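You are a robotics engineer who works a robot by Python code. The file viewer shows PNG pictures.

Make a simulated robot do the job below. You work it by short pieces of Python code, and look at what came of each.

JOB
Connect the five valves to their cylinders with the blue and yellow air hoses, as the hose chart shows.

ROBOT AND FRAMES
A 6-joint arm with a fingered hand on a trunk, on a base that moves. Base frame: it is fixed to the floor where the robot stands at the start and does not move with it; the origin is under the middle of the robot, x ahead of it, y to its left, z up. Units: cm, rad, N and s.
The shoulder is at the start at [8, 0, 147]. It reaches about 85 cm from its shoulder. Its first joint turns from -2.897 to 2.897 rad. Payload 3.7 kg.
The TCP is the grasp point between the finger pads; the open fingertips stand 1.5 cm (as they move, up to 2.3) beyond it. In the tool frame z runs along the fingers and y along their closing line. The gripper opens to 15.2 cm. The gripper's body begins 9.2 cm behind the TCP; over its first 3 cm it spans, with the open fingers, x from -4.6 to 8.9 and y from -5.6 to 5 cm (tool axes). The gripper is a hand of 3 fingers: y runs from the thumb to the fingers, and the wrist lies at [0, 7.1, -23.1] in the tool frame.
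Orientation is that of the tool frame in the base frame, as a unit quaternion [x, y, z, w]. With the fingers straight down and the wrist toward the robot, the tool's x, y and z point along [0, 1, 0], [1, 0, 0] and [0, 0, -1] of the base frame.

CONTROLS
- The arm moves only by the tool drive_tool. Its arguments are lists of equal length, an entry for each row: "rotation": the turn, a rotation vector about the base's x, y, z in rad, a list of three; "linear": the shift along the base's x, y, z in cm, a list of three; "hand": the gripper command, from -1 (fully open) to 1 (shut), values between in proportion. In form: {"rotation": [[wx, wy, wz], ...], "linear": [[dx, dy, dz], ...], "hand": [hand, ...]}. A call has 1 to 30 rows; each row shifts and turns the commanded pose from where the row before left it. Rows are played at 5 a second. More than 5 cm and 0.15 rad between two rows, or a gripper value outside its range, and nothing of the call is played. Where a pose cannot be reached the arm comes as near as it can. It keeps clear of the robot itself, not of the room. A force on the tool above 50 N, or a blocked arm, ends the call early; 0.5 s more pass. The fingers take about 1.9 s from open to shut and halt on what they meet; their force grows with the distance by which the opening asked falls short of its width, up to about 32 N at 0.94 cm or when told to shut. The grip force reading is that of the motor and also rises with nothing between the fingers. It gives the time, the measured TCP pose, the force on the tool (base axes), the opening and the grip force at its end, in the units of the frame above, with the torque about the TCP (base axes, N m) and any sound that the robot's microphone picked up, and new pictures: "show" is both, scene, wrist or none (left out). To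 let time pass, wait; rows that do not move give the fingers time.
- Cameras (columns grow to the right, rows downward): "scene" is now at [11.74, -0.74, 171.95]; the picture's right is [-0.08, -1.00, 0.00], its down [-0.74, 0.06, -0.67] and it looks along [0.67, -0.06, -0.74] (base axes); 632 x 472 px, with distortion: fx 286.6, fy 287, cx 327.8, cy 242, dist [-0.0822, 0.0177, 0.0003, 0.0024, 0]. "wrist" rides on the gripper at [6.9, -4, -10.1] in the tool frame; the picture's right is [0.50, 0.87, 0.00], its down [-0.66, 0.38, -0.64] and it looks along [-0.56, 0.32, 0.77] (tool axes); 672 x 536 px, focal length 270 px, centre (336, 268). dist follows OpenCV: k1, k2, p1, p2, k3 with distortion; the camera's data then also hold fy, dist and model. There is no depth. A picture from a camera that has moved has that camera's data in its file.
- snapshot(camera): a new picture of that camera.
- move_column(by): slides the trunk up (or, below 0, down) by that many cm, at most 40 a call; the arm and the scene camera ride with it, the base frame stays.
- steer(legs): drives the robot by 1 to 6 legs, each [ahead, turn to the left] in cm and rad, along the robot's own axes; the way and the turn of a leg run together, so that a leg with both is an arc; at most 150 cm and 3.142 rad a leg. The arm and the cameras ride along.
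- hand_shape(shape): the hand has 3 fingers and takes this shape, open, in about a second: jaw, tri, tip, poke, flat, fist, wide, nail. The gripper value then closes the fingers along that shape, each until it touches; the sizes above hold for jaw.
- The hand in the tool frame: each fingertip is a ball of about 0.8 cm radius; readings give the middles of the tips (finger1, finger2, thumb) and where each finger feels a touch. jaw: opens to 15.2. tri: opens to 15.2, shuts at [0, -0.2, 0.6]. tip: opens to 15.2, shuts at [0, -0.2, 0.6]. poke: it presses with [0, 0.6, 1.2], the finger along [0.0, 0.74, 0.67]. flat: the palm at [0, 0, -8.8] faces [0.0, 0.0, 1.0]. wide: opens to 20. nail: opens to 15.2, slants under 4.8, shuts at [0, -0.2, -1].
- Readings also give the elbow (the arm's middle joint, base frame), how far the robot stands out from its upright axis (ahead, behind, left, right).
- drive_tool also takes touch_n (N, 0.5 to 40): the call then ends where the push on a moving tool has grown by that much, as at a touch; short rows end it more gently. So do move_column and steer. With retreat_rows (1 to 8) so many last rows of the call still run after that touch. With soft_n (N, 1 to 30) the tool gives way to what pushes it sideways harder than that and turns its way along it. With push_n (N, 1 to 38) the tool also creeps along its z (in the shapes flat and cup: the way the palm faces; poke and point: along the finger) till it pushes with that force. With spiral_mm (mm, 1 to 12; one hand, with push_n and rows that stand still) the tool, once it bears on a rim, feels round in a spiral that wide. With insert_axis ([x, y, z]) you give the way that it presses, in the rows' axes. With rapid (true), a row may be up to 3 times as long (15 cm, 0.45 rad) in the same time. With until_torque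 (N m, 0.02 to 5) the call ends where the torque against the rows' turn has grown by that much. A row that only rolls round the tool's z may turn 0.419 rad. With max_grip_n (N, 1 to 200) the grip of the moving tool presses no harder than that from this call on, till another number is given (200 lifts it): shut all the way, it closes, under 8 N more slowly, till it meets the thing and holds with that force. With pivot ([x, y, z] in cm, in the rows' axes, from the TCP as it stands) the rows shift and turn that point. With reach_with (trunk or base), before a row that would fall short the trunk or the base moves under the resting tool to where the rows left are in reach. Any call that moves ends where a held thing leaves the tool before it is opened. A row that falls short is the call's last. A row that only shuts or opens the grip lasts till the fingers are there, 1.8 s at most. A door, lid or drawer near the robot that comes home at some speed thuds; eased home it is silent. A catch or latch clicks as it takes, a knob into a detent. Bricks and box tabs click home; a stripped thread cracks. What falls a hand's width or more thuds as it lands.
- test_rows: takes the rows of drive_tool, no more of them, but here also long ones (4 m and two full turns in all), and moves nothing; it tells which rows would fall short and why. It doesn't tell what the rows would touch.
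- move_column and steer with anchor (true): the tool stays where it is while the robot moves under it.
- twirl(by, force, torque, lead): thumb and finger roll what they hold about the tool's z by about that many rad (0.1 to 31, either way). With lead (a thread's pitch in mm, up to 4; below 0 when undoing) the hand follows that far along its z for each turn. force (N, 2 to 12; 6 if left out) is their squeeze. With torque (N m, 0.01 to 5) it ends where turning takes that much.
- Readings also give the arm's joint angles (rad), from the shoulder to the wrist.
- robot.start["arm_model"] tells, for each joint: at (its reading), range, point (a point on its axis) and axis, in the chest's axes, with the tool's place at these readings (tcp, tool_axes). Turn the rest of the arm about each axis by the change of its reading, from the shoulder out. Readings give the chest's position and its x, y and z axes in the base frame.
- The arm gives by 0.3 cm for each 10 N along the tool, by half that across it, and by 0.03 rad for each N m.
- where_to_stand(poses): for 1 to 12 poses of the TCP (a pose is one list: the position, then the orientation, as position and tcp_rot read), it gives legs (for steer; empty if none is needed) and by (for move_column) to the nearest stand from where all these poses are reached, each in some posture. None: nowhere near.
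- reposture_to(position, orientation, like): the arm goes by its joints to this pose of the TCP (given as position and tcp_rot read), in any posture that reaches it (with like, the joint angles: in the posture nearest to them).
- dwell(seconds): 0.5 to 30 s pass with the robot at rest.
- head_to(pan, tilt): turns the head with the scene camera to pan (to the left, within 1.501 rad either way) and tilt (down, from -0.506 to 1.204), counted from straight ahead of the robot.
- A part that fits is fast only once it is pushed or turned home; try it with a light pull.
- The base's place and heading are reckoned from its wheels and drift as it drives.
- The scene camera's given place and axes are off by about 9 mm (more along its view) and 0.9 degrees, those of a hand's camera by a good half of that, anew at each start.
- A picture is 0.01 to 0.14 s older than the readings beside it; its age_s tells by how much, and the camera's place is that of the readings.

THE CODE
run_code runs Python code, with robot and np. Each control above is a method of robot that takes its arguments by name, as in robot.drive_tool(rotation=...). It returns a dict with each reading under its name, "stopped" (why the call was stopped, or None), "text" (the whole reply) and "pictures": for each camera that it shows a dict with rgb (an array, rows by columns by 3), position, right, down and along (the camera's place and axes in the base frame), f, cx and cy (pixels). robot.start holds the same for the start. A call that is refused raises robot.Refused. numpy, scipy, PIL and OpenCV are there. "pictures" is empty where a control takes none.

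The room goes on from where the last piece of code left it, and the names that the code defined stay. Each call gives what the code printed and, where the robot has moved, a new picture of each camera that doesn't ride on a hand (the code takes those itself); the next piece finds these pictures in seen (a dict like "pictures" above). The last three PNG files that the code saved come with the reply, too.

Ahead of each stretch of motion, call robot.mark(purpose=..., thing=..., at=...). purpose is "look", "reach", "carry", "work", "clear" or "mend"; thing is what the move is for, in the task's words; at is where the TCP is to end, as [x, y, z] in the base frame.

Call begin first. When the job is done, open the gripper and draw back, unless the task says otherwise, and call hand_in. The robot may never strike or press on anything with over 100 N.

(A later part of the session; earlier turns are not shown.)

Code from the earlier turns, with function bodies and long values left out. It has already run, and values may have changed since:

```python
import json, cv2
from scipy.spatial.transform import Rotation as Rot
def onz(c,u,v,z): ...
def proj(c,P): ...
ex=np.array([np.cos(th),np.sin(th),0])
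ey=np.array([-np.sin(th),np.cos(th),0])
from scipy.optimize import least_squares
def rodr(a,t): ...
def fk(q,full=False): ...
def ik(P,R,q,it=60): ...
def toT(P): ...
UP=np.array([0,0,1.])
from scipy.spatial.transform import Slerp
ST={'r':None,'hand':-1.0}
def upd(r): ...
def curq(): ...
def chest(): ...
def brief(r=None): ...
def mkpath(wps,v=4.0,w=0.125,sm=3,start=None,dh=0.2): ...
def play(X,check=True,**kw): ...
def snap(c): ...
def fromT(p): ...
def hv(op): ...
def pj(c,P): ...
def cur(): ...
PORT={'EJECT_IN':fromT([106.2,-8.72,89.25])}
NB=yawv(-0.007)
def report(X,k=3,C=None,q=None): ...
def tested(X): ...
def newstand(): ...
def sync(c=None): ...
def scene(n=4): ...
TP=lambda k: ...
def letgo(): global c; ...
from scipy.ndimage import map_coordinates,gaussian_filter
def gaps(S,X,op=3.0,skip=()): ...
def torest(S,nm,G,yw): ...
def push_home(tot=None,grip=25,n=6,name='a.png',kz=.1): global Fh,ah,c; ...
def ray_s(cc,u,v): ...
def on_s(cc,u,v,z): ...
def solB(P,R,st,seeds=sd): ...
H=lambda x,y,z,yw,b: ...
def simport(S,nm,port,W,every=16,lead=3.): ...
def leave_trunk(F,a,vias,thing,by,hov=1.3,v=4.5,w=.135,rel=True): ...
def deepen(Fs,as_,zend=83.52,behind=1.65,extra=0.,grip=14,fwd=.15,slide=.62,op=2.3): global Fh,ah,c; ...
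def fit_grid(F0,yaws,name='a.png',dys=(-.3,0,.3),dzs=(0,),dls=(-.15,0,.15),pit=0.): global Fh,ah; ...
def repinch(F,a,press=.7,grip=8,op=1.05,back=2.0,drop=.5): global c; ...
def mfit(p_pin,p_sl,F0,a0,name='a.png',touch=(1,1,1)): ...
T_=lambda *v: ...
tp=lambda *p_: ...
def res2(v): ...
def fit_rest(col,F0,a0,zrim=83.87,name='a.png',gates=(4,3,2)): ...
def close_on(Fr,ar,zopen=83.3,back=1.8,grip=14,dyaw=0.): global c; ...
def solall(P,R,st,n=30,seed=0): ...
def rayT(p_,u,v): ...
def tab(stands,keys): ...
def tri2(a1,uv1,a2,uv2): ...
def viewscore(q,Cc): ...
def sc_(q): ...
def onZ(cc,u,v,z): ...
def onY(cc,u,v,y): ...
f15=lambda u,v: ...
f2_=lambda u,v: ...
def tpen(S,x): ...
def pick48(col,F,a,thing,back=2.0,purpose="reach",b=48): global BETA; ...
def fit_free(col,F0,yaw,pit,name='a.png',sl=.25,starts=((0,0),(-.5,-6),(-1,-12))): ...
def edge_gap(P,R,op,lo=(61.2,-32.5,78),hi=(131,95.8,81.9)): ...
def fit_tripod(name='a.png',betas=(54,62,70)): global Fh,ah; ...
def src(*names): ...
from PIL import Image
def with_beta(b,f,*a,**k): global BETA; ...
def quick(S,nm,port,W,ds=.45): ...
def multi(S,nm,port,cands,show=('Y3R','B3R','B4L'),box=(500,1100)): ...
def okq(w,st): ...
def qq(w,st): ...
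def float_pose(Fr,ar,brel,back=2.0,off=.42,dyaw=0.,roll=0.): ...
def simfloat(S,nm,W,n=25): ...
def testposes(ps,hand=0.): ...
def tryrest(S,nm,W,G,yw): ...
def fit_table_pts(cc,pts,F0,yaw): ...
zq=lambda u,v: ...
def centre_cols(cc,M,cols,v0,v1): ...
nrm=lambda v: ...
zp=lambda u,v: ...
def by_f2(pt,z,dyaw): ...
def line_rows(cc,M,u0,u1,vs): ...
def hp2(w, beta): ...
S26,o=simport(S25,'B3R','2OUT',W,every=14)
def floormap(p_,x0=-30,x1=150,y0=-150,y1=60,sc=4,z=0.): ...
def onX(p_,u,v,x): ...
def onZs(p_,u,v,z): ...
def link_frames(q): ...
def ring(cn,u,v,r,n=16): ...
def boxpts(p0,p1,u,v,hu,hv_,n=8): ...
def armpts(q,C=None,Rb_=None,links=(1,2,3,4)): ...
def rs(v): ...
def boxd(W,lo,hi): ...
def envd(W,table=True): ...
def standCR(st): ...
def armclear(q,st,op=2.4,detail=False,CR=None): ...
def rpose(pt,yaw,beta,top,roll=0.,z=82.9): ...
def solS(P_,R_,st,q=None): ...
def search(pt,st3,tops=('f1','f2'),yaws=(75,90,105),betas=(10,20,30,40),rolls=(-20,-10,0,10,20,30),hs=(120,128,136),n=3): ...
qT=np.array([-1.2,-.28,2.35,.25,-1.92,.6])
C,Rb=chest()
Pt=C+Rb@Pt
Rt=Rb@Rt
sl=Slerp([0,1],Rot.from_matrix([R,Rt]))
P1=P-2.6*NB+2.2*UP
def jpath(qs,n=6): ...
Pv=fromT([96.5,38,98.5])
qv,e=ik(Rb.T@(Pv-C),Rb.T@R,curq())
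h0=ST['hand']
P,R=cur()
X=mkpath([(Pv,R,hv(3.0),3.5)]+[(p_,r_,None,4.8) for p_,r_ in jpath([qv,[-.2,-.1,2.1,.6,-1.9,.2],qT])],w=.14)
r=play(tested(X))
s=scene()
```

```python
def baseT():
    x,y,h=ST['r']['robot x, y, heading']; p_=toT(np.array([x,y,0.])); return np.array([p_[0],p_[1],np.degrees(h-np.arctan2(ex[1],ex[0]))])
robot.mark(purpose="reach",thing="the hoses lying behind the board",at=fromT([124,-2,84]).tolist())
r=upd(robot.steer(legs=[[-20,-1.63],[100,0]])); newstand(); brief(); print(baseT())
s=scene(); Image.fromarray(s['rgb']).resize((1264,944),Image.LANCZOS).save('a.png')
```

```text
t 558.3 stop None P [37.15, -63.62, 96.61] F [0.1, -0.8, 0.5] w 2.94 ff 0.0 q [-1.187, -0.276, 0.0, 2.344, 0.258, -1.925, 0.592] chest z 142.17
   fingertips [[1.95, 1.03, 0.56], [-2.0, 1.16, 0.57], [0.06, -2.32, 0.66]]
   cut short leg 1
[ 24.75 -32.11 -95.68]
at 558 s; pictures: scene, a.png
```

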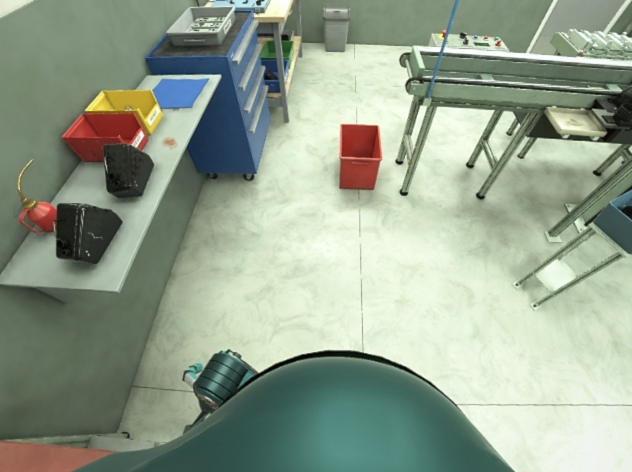

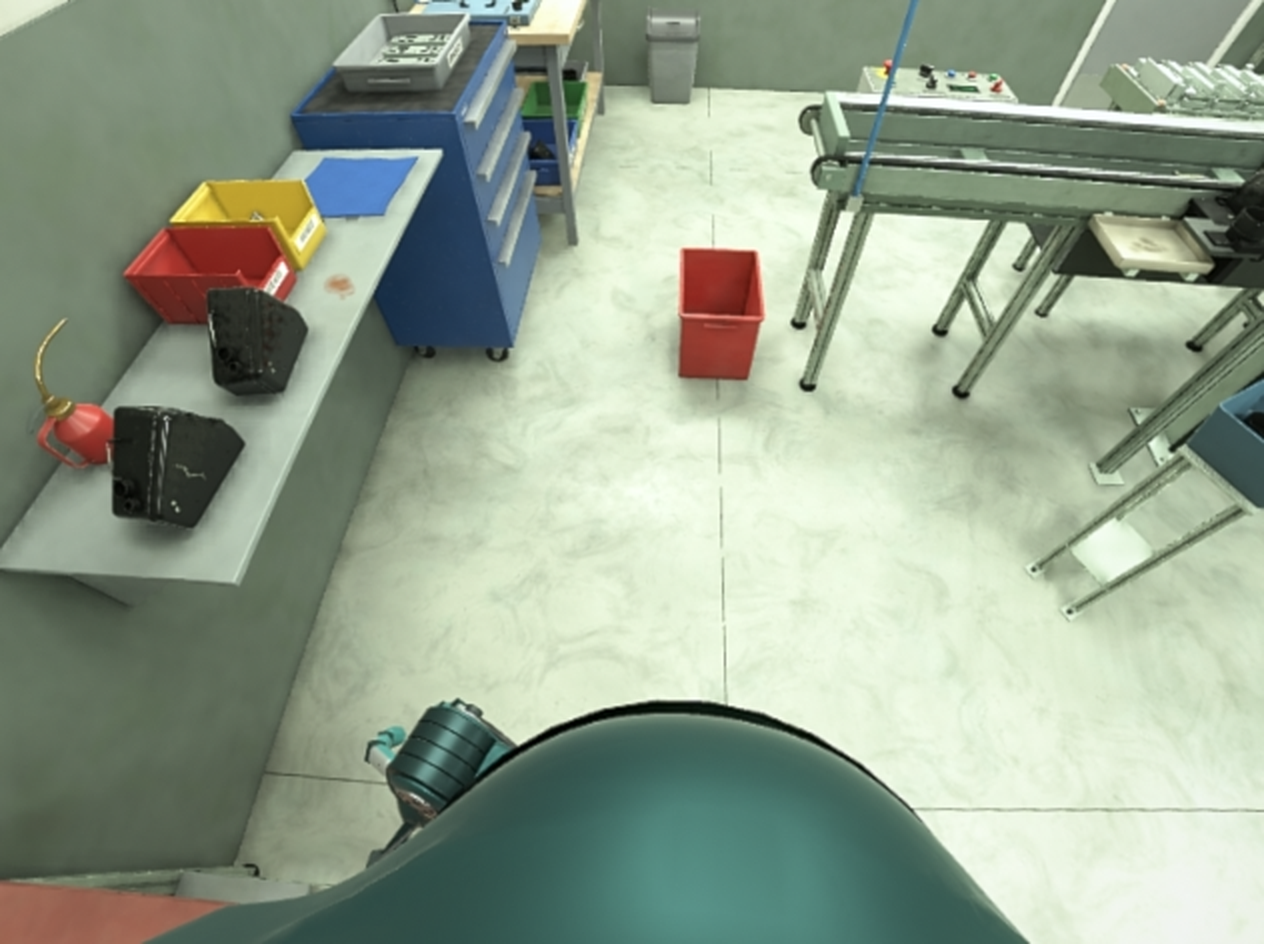

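```python
print(r['text'][:900])
s1=s
Image.fromarray(np.vstack([floormap(s,0,150,-150,-10,5,0.),])).save('a.png')
Image.fromarray(floormap(s,60,150,-150,-10,6,88.)).save('b.png')
for nm,uv,z in [('wall-floor',(236,862),0),('wall-floor',(400,380),0),('shelf corner',(238,583),88),('shelf wall',(0,570),88),('shelf far',(441,150),88),('table edge',(0,882),81.9),('table edge',(230,903),81.9),('foot',(255,872),0)]:
    print(nm,toT(onz(s,np.array(uv)/2-.25,z)).round(1))
```

```text
time: 558.3
position: [37.15, -63.62, 96.61]
tcp_rot: [0.923, 0.124, 0.189, 0.31]
force: [0.1, -0.8, 0.5]
torque: [0.02, -0.01, 0.03]
grip_width: 2.94
finger_force: 0.0
shape: jaw
fingertips: [[1.95, 1.03, 0.56], [-2.0, 1.16, 0.57], [0.06, -2.32, 0.66]]
joint angles: [-1.187, -0.276, 0.0, 2.344, 0.258, -1.925, 0.592]
elbow: [9.88, -40.77, 108.29]
trunk travel left (down, up): [-78.3, 5.7]
robot x, y, heading: [16.78, -36.91, -1.9]
stands out: [26.8, 26.8, 32.0, 30.4]
chest position: [16.81, -37.12, 142.17]
chest axes: [[-0.3297, -0.9441, -0.0013], [0.9441, -0.3297, 0.0], [-0.0004, -0.0012, 1.0]]
head pan, tilt: [0.122, 0.998]
cut short: leg 1
Traceback (most recent call last):
  File "code450", line 6, in <module>
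    print(nm,toT(onz(s,np.array(uv)/2-.25,z)).round(1))
                 ~~~^^^^^^^^^^^^^^^^^^^^^^^^
TypeError: onz() missing 1 required positional argument: 'z'
at 558 s; pictures: a.png, b.png
```

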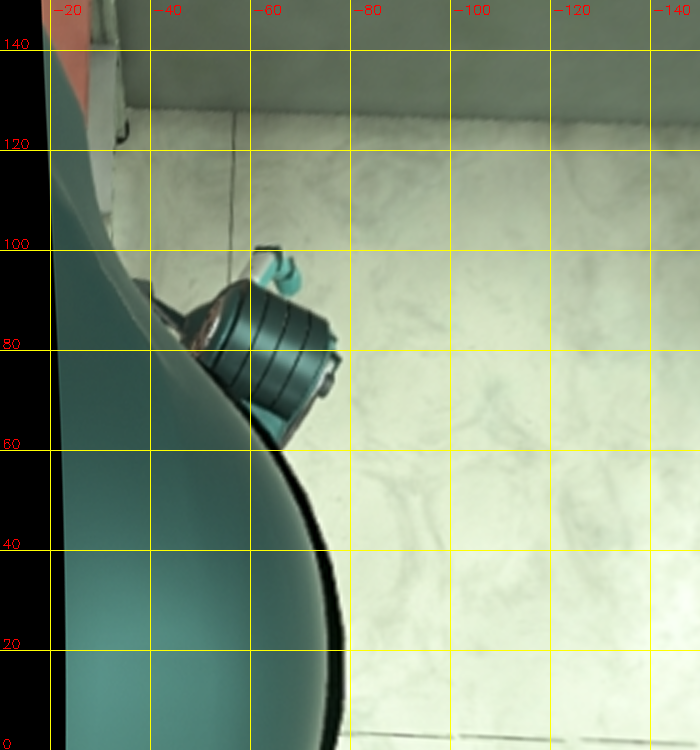

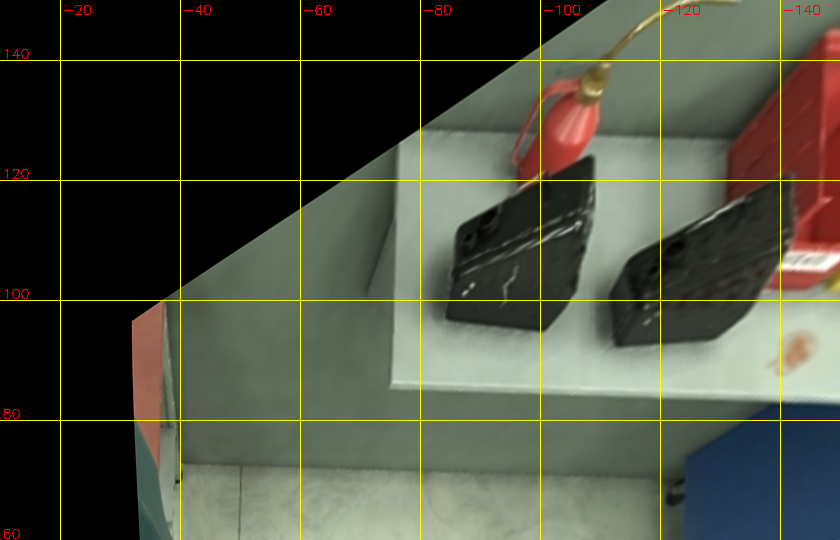

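```python
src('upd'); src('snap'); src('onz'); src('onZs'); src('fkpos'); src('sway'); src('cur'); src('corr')
print(robot, type(robot), [k for k in dir(robot) if not k.startswith('_')])
print({k:(type(v).__name__) for k,v in ST['r'].items()}); print({k:(v if k!='rgb' else 0) for k,v in snap('scene').items()})
```

```text
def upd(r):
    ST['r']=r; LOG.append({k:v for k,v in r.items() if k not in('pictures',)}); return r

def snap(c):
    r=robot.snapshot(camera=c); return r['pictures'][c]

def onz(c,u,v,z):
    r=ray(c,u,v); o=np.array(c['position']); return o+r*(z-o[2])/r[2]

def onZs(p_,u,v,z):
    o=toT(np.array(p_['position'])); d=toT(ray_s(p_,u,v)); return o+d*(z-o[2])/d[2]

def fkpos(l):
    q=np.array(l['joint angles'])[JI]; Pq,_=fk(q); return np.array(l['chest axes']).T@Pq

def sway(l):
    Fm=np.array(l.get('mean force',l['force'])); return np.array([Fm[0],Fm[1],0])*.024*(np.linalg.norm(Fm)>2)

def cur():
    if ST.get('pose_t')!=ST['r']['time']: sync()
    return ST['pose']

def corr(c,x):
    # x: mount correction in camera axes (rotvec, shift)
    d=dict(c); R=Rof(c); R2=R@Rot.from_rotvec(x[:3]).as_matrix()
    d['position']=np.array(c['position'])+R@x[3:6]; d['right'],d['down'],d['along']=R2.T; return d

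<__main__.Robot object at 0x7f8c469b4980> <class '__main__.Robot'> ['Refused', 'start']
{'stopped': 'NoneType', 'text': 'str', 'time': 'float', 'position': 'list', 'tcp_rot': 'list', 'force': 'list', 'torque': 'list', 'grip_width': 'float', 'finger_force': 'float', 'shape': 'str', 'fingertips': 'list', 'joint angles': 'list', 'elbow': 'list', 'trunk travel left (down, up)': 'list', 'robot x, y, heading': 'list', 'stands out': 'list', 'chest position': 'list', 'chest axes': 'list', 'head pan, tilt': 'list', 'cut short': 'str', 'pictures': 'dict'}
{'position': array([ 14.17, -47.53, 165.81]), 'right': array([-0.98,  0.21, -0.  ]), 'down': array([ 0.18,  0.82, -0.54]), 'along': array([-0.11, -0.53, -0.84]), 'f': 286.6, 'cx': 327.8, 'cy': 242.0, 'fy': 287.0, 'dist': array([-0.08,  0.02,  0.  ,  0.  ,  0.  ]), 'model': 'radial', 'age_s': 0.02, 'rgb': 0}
at 558 s; pictures: none, as the robot has not moved
```

```python
robot0=robot
class Proxy:
    """passes calls on, in a floor frame that is corrected for the wheels' drift (th, d)"""
    def __init__(s): s.th=0.; s.d=np.zeros(3); s.Refused=robot0.Refused; s.start=robot0.start; s.raw=None
    @property
    def Rz(s): return rodr(UP,s.th)
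    def pic(s,p_):
        p_=dict(p_); p_['position']=s.Rz@np.array(p_['position'])+s.d
        for k in ('right','down','along'): p_[k]=s.Rz@np.array(p_[k])
        return p_
    def out(s,r):
        if not isinstance(r,dict): return r
        r=dict(r); Rz=s.Rz
        for k in ('position','elbow','chest position'):
            if k in r: r[k]=(Rz@np.array(r[k])+s.d).round(3).tolist()
        for k in ('force','mean force','torque'):
            if k in r: r[k]=(Rz@np.array(r[k])).round(2).tolist()
        if 'tcp_rot' in r: r['tcp_rot']=(Rot.from_matrix(Rz)*Rot.from_quat(r['tcp_rot'])).as_quat().tolist()
        if 'chest axes' in r: r['chest axes']=(np.array(r['chest axes'])@Rz.T).tolist()
        if 'robot x, y, heading' in r:
            x,y,h=r['robot x, y, heading']; p_=Rz@[x,y,0]+s.d; r['robot x, y, heading']=[p_[0],p_[1],h+s.th]
        if r.get('pictures'): r['pictures']={k:s.pic(v) for k,v in r['pictures'].items()}
        return r
    def inn(s,kw):
        kw=dict(kw)
        for k in ('rotation','linear','pivot','insert_axis'):
            if k in kw: kw[k]=(np.array(kw[k],float)@s.Rz).tolist()
        return kw
    def mark(s,purpose,thing,at): return robot0.mark(purpose=purpose,thing=thing,at=(s.Rz.T@(np.array(at,float)-s.d)).tolist())
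    def snapshot(s,**kw): return s.out(robot0.snapshot(**kw))
    def test_rows(s,**kw): return robot0.test_rows(**s.inn(kw))
    def __getattr__(s,nm):
        def f(**kw):
            s.raw=getattr(robot0,nm)(**s.inn(kw)); return s.out(s.raw)
        return f
    def shift(s,dth,dT,pivotT):
        "turn my frame's readings by dth about pivotT and shift them by dT (table axes)"
        Rd=rodr(UP,dth); pv=fromT(np.array([pivotT[0],pivotT[1],0.])); s.d=Rd@(s.d-pv)+pv+fromT(np.array([dT[0],dT[1],0.])); s.th+=dth
        ST['r']=s.out(s.raw); ST['pose_t']=None; newstand()
RP=Proxy(); RP.raw=ST['r']; robot=RP
def edgepts(s_,uv0,uv1,n=12,w=5):
    g=gaussian_filter(s_['rgb'].astype(float),(.7,.7,0)); uv0=np.array(uv0,float); uv1=np.array(uv1,float); d=(uv1-uv0)/np.linalg.norm(uv1-uv0); nn=np.array([-d[1],d[0]]); t=np.arange(-w,w+.01,.1); out=[]
    for a_ in np.linspace(0,1,n):
        p_=uv0+(uv1-uv0)*a_; Q=p_+t[:,None]*nn; v=np.array([map_coordinates(g[...,k],[Q[:,1],Q[:,0]],order=1) for k in range(3)]).T
        gr=np.linalg.norm(v[10:]-v[:-10],axis=1); out.append(Q[5+gr.argmax()])
    return np.array(out)
for nm,a_,b_,z in [('wall',(119,428),(199,190),0),('table edge',(5,441),(110,451),81.9),('shelf side',(40,287),(115,291),88),('shelf front',(122,286),(218,78),88),('shelf wall',(2,282),(20,256),88)]:
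    E=edgepts(s1,a_,b_,7); print(nm,np.array([onZs(s1,*e,z)[:2] for e in E]).round(1).tolist())
```

```text
wall [[128.1, -37.1], [127.5, -55.7], [126.8, -76.6], [126.4, -100.2], [125.4, -127.2], [123.7, -158.3], [123.1, -196.0]]
table edge [[105.2, -37.2], [100.6, -37.3], [95.6, -36.4], [90.9, -36.4], [86.1, -36.0], [81.5, -36.0], [76.7, -35.0]]
shelf side [[112.0, -75.8], [107.8, -76.0], [103.5, -75.8], [99.2, -75.6], [95.1, -75.7], [90.9, -75.5], [86.8, -75.3]]
shelf front [[85.1, -76.8], [84.9, -89.0], [84.5, -103.0], [84.0, -119.5], [83.2, -139.1], [82.5, -163.3], [81.7, -194.4]]
shelf wall [[126.6, -77.3], [127.6, -79.3], [127.6, -80.9], [127.6, -82.4], [127.5, -84.0], [127.5, -85.6], [127.4, -87.3]]
at 558 s; pictures: none, as the robot has not moved
```

```python
print(robot is RP); robot=RP
RP.shift(np.radians(1.7),(4.1,2.4),baseT()[:2]); print(baseT())
robot.mark(purpose="reach",thing="the hoses lying behind the board",at=fromT([124,-2,84]).tolist())
r=upd(robot.steer(legs=[[5,0],[27*1.693,1.693]])); newstand(); brief(); print(baseT())
s=scene(); Image.fromarray(s['rgb']).resize((1264,944),Image.LANCZOS).save('a.png')
```

```text
False
[ 28.85 -29.71 -93.98]
t 563.7 stop None P [62.79, -48.753, 96.47] F [-0.3, -0.11, -0.5] w 2.94 ff 0.1 q [-1.187, -0.278, 0.0, 2.344, 0.257, -1.923, 0.592] chest z 142.3
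   fingertips [[1.95, 1.03, 0.56], [-2.0, 1.16, 0.57], [0.06, -2.32, 0.66]]
   cut short leg 2
[ 56.39 -63.04   5.14]
at 564 s; pictures: scene, a.png
```

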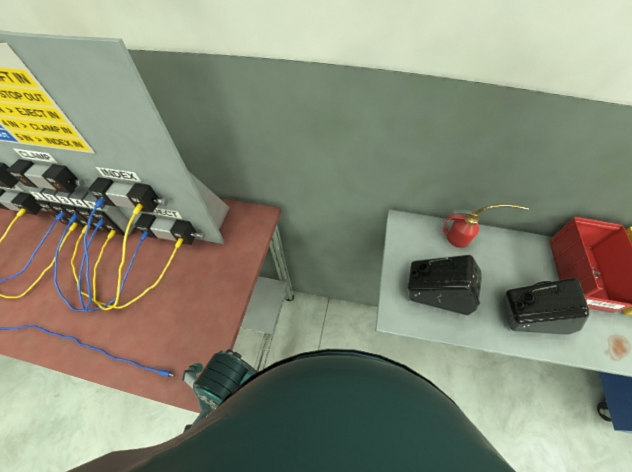

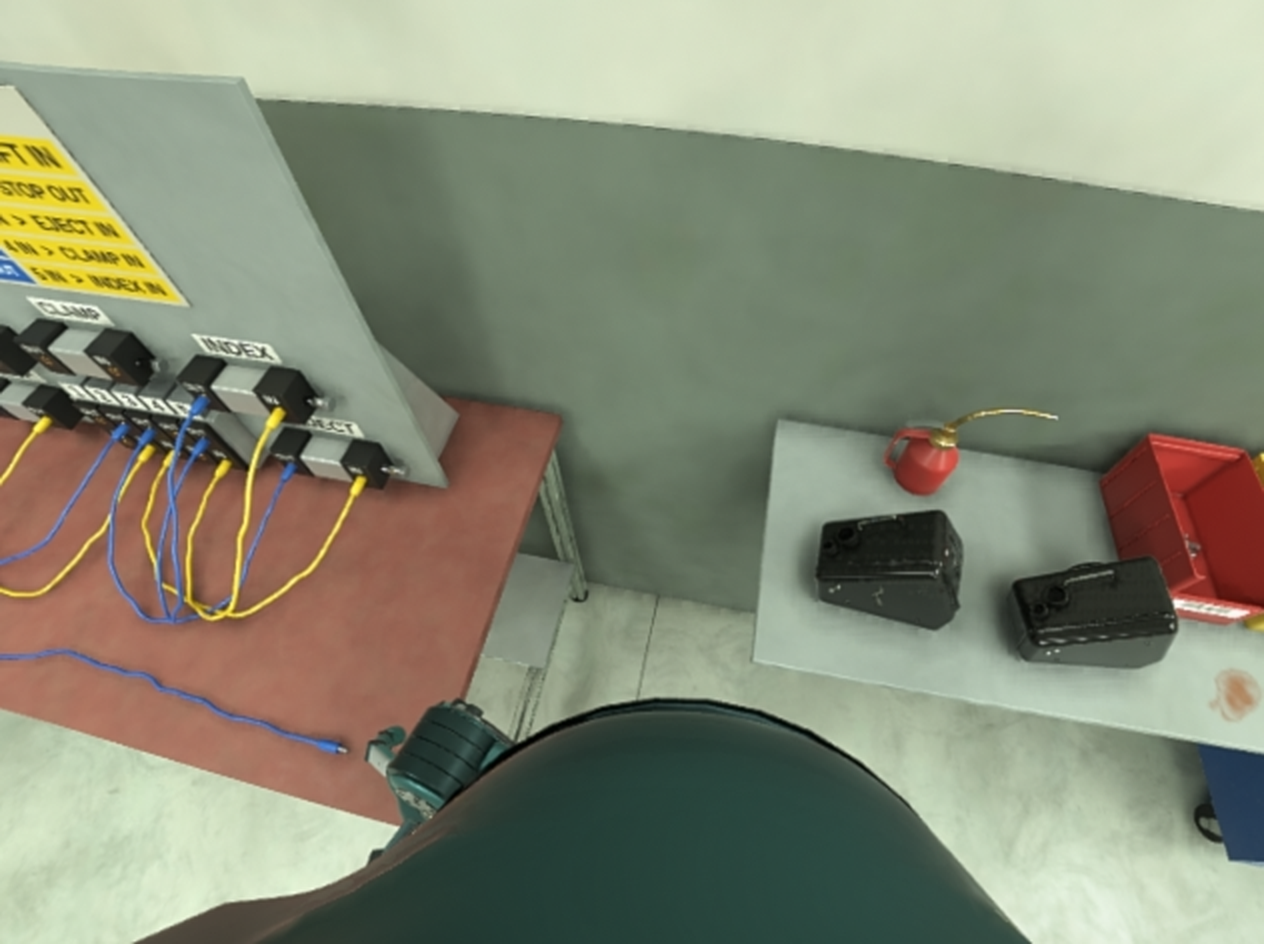

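```python
robot=RP
def _guard(f):
    def g(*a,**k):
        globals()['robot']=RP; return f(*a,**k)
    g.__name__=f.__name__; g.inner=f; return g
for n_ in ('cur','chest','snap','tested'): globals()[n_]=_guard(globals()[n_])
s2=scene(8)
def pjs(s_,PT_): return pj(s_,fromT(np.array(PT_,float)))
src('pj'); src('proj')
im=Image.fromarray(s2['rgb']).crop((0,150,320,420)).resize((1280,1080),Image.LANCZOS); im=np.array(im)
for k in PORT:
    for d_ in (0,-2.86):
        u=proj(s2,PORT[k]+d_*NB); cv2.circle(im,(int((u[0]+.5)*4),int((u[1]+.5-150)*4)),2,(255,0,255),-1)
for p_ in [(111.6,-19,81.9),(130.5,-32,81.9),(127.3,-12.5,81.9),(112.6,-12.5,121.5),(61.2,-32,81.9),(68.4,-19.5,82.56),(100,-32,81.9),(80,-32,81.9),(61.2,-10,81.9)]:
    u=proj(s2,fromT(np.array(p_,float))); cv2.circle(im,(int((u[0]+.5)*4),int((u[1]+.5-150)*4)),3,(0,255,0),-1)
Image.fromarray(im).save('a.png')
```

```text
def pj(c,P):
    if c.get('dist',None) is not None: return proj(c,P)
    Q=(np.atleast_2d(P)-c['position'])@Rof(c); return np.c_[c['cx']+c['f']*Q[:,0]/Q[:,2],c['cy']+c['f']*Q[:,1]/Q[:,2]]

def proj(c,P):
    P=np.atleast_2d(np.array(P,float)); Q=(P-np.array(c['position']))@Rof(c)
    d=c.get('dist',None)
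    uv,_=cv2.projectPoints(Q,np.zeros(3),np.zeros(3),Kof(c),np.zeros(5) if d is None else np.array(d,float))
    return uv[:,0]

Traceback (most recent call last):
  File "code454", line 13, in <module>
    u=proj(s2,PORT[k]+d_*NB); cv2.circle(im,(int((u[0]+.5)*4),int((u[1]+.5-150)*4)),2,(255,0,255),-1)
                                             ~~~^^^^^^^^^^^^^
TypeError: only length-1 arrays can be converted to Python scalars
at 564 s; pictures: none, as the robot has not moved
```

```python
robot=RP
def showmarks(s_,pts,box,k,name,ports=True):
    im=np.array(Image.fromarray(s_['rgb']).crop(box).resize(((box[2]-box[0])*k,(box[3]-box[1])*k),Image.LANCZOS))
    f=lambda P_:tuple(((proj(s_,P_)[0]+.5-box[:2])*k).round().astype(int).tolist())
    if ports:
        for kk in PORT:
            for d_ in (0,-2.86): cv2.circle(im,f(PORT[kk]+d_*NB),2,(255,0,255),-1)
    for p_ in pts: cv2.circle(im,f(fromT(np.array(p_,float))),3,(0,255,0),-1)
    Image.fromarray(im).save(name)
LM=[(111.6,-19,81.9),(130.5,-32,81.9),(127.3,-12.5,81.9),(112.6,-12.5,121.5),(61.2,-32,81.9),(68.4,-19.5,82.56),(100,-32,81.9),(80,-32,81.9),(61.2,-10,81.9)]
showmarks(s2,LM,(0,150,320,420),4,'a.png'); print({k:TP(k).round(1).tolist() for k in PORT})
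```

```text
{'EJECT_IN': [106.0, -8.6, 89.2], 'LIFT_IN': [106.6, 63.8, 104.6], 'LIFT_OUT': [106.5, 50.9, 104.6], 'STOP_IN': [106.6, 69.7, 89.2], 'STOP_OUT': [106.5, 56.8, 89.2], 'CLAMP_OUT': [106.4, 37.2, 107.6], 'CLAMP_IN': [106.3, 24.3, 107.6], 'INDEX_OUT': [106.3, 10.3, 104.7], 'INDEX_IN': [106.2, -2.7, 104.7], 'EJECT_OUT': [106.1, 4.4, 89.2], '1OUT': [106.4, 42.0, 92.1], '2OUT': [106.4, 36.5, 92.1], '3OUT': [106.3, 31.0, 92.1], '4OUT': [106.3, 25.3, 92.1], '5OUT': [106.3, 19.7, 92.1], '1IN': [106.4, 42.0, 86.0], '2IN': [106.4, 36.5, 86.0], '3IN': [106.3, 31.0, 86.0], '4IN': [106.3, 25.3, 86.0], '5IN': [106.3, 19.7, 86.0]}
at 564 s; pictures: a.png
```

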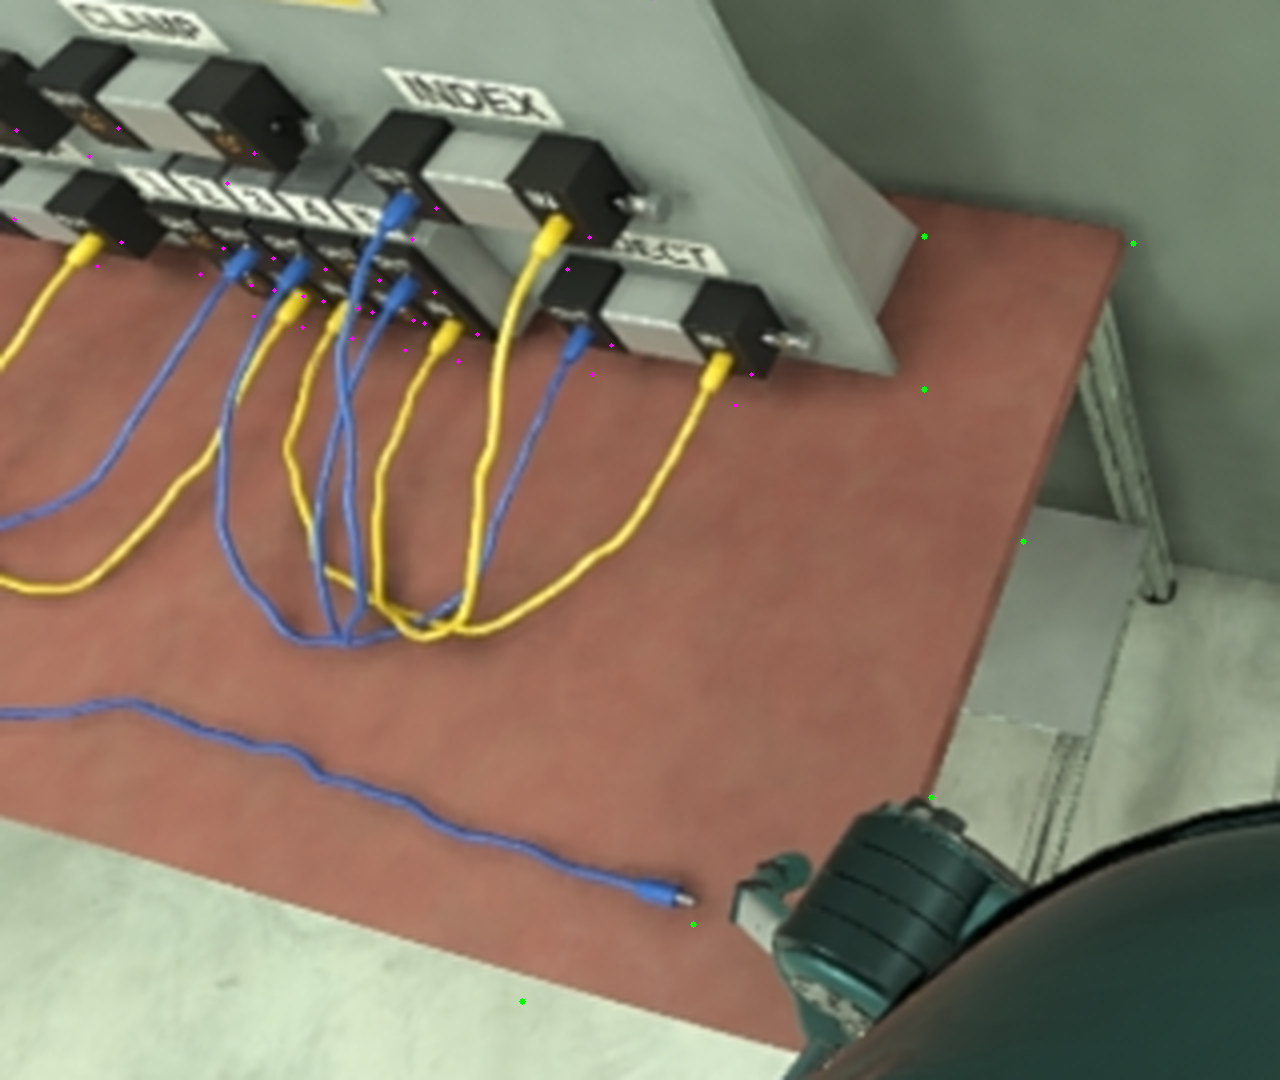

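```python
robot=RP
def locfit(s_,obs,box,k,pivot=None):
    pv=baseT()[:2]; W=np.array([w for w,_ in obs],float); uv=np.array([u for _,u in obs],float)/k-.5+np.array(box[:2])
    def f(v):
        c_,s__=np.cos(-v[0]),np.sin(-v[0]); X_=W.copy(); X_[:,:2]=(W[:,:2]-pv-v[1:])@np.array([[c_,s__],[-s__,c_]])+pv
        return (proj(s_,fromT(X_))-uv).ravel()
    o=least_squares(f,np.zeros(3),loss='soft_l1'); print('dth',np.degrees(o.x[0]).round(2),'d',o.x[1:].round(2),'res',o.fun.round(1)); return o.x,pv
sl_=lambda k:TP(k)-[1.43,0,0]
obs=[(sl_('EJECT_IN'),(715,372)),(sl_('EJECT_OUT'),(578,345)),(sl_('INDEX_IN'),(551,237)),(sl_('INDEX_OUT'),(399,211)),(sl_('5IN'),(445,339)),(sl_('5OUT'),(400,293)),(sl_('3OUT'),(293,272)),(sl_('2OUT'),(240,265)),(sl_('3IN'),(291,308)),(sl_('STOP_OUT'),(86,249)),((68.4,-19.5,82.56),(672,896))]
v,pv=locfit(s2,obs,(0,150),4)
RP.shift(v[0],v[1:],pv); print(baseT()); s2=scene(8)
P4=lambda u,v_,z:onZs(s2,u/4-.5,v_/4-.5+150,z).round(1)
for nm,u,v_,z in [('board corner',893,375,81.9),('table br',1121,232,81.9),('gusset toe',920,233,81.9),('gusset foot',878,315,81.9),('table edge',1020,510,81.9),('table edge',922,790,81.9),('front',20,822,81.9),('front',790,1050,81.9),('back edge',900,196,81.9),('foot',1160,598,0),('plate',1147,530,22),('plate',1090,737,22),('plate',1147,530,18),('plate',1090,737,18),('rail',1050,875,20),('wallfloor',1270,582,0)]:
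    print(nm,P4(u,v_,z))
for nm,u,v_,z in [('shelf',778,420,88),('shelf',752,660,88),('shelf',1250,750,88)]: print(nm,onZs(s2,u/2-.5,v_/2-.5,z).round(1))
showmarks(s2,LM,(150,170,330,400),6,'a.png')
```

```text
dth -0.19 d [22.74 28.25] res [ -78.3  -19.8  -44.   -13.   -37.3   14.     0.7   20.5  -10.8  -11.5    0.5   -0.    27.2    5.2   40.5    7.    27.7   -3.8   79.    11.   -67.5 -150.8]
[ 79.13 -34.79   4.95]
board corner [135.2  12.3  81.9]
table br [154.4  -2.5  81.9]
gusset toe [150.5  16.   81.9]
gusset foot [140.8  16.1  81.9]
table edge [125.4  -2.8  81.9]
table edge [103.2  -3.1  81.9]
front [85.3 61.8 81.9]
front [85.8 -0.5 81.9]
back edge [154.4  19.7  81.9]
foot [149.9   1.    0. ]
plate [151.1   0.8  22. ]
plate [122.6   0.2  22. ]
plate [152.8   1.8  18. ]
plate [123.5   1.1  18. ]
rail [106.3   0.5  20. ]
wallfloor [155.9 -14.8   0. ]
shelf [156.7 -41.5  88. ]
shelf [114.7 -41.7  88. ]
shelf [ 114.9 -108.3   88. ]
at 564 s; pictures: a.png
```

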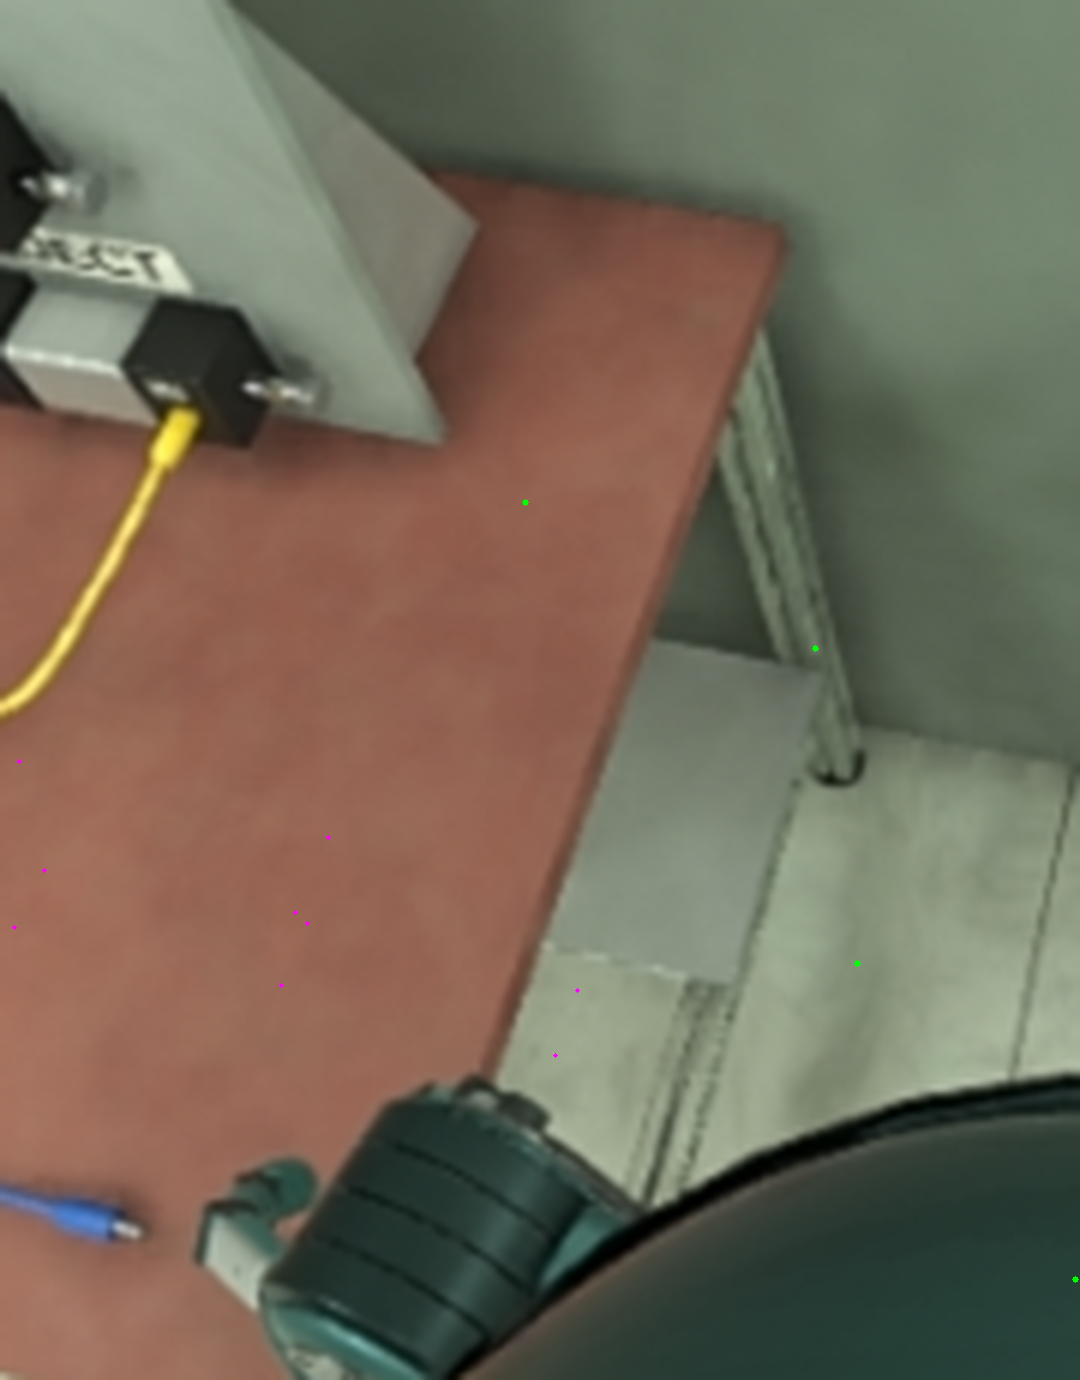

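```python
robot=RP
RP.shift(-v[0],-v[1:],pv+v[1:]); print(baseT()); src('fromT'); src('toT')
s2=scene(8); print(proj(s2,fromT(np.array([obs[0][0],obs[1][0]]))),proj(s2,fromT(obs[0][0])),np.array(obs[0][1])/4+[0,150])
```

```text
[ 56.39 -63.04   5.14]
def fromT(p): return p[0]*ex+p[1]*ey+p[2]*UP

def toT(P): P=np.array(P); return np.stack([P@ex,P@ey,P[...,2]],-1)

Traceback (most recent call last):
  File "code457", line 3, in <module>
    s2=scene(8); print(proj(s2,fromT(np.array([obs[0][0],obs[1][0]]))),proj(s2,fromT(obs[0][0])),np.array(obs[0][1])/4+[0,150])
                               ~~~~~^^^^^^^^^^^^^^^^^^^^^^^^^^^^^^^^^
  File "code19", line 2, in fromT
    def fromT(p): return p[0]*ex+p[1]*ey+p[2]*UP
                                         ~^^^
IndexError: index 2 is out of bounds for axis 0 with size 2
at 564 s; pictures: none, as the robot has not moved
```

```python
robot=RP
def fromT(p):
    p=np.asarray(p,float); return p[...,0:1]*ex+p[...,1:2]*ey+p[...,2:3]*UP
v,pv=locfit(s2,obs,(0,150),4)
assert np.abs(v[1:]).max()<8
RP.shift(v[0],v[1:],pv); print(baseT()); s2=scene(8)
P4=lambda u,v_,z:onZs(s2,u/4-.5,v_/4-.5+150,z).round(1)
for nm,u,v_,z in [('board corner',893,375,81.9),('table br',1121,232,81.9),('gusset toe',920,233,81.9),('gusset foot',878,315,81.9),('table edge',1020,510,81.9),('table edge',922,790,81.9),('front',20,822,81.9),('front',790,1050,81.9),('back edge',900,196,81.9),('foot',1160,598,0),('plate',1147,530,22),('plate',1090,737,22),('plate',1147,530,18),('plate',1090,737,18),('rail',1050,875,20),('wallfloor',1270,582,0)]:
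    print(nm,P4(u,v_,z))
for nm,u,v_,z in [('shelf',778,420,88),('shelf',752,660,88),('shelf',1250,750,88)]: print(nm,onZs(s2,u/2-.5,v_/2-.5,z).round(1))
showmarks(s2,LM,(150,170,330,400),5,'a.png')
```

```text
dth -0.88 d [-1.91 -2.06] res [ 0.6  0.1 -0.2  0.   0.  -0.3 -0.2 -0.4 -0.  -0.7  0.   0.2 -0.5  0.2 -0.3 -0.5 12.2  1.9 -0.1 -0.  -0.2  0.1]
[ 54.49 -65.1    4.26]
board corner [111.1 -18.7  81.9]
table br [130.1 -33.7  81.9]
gusset toe [126.4 -15.2  81.9]
gusset foot [116.8 -15.   81.9]
table edge [101.1 -33.7  81.9]
table edge [ 78.9 -33.7  81.9]
front [61.8 31.4 81.9]
front [ 61.6 -30.9  81.9]
back edge [130.4 -11.5  81.9]
foot [125.7 -30.2   0. ]
plate [126.9 -30.3  22. ]
plate [ 98.4 -30.7  22. ]
plate [128.6 -29.4  18. ]
plate [ 99.3 -29.7  18. ]
rail [ 82.1 -30.1  20. ]
wallfloor [131.5 -46.    0. ]
shelf [132.  -72.8  88. ]
shelf [ 90.  -72.5  88. ]
shelf [  89.4 -139.    88. ]
at 564 s; pictures: a.png
```

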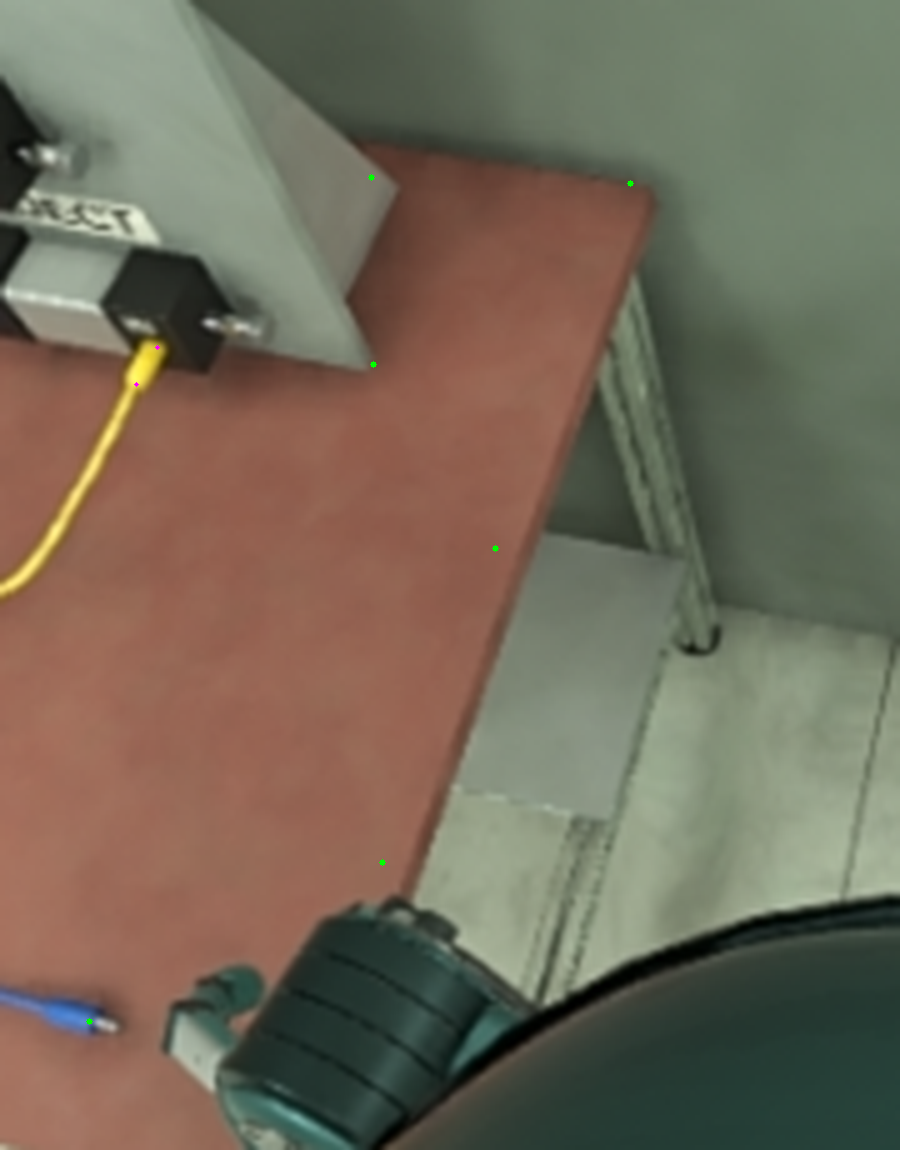

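```python
robot=RP
c=sync(); Image.fromarray(c['rgb']).resize((1344,1072),Image.LANCZOS).save('a.png'); print(toT(c['position']),toT(c['along']))
Image.fromarray(robot.start['pictures']['scene']['rgb']).crop((340,290,470,410)).resize((1040,960),Image.LANCZOS).save('b.png')
Image.fromarray(s2['rgb']).crop((220,240,330,380)).resize((880,1120),Image.LANCZOS).save('c.png')
```

```text
[ 60.84 -38.45 102.98] [ 0.83  0.21 -0.52]
at 564 s; pictures: a.png, b.png, c.png
```

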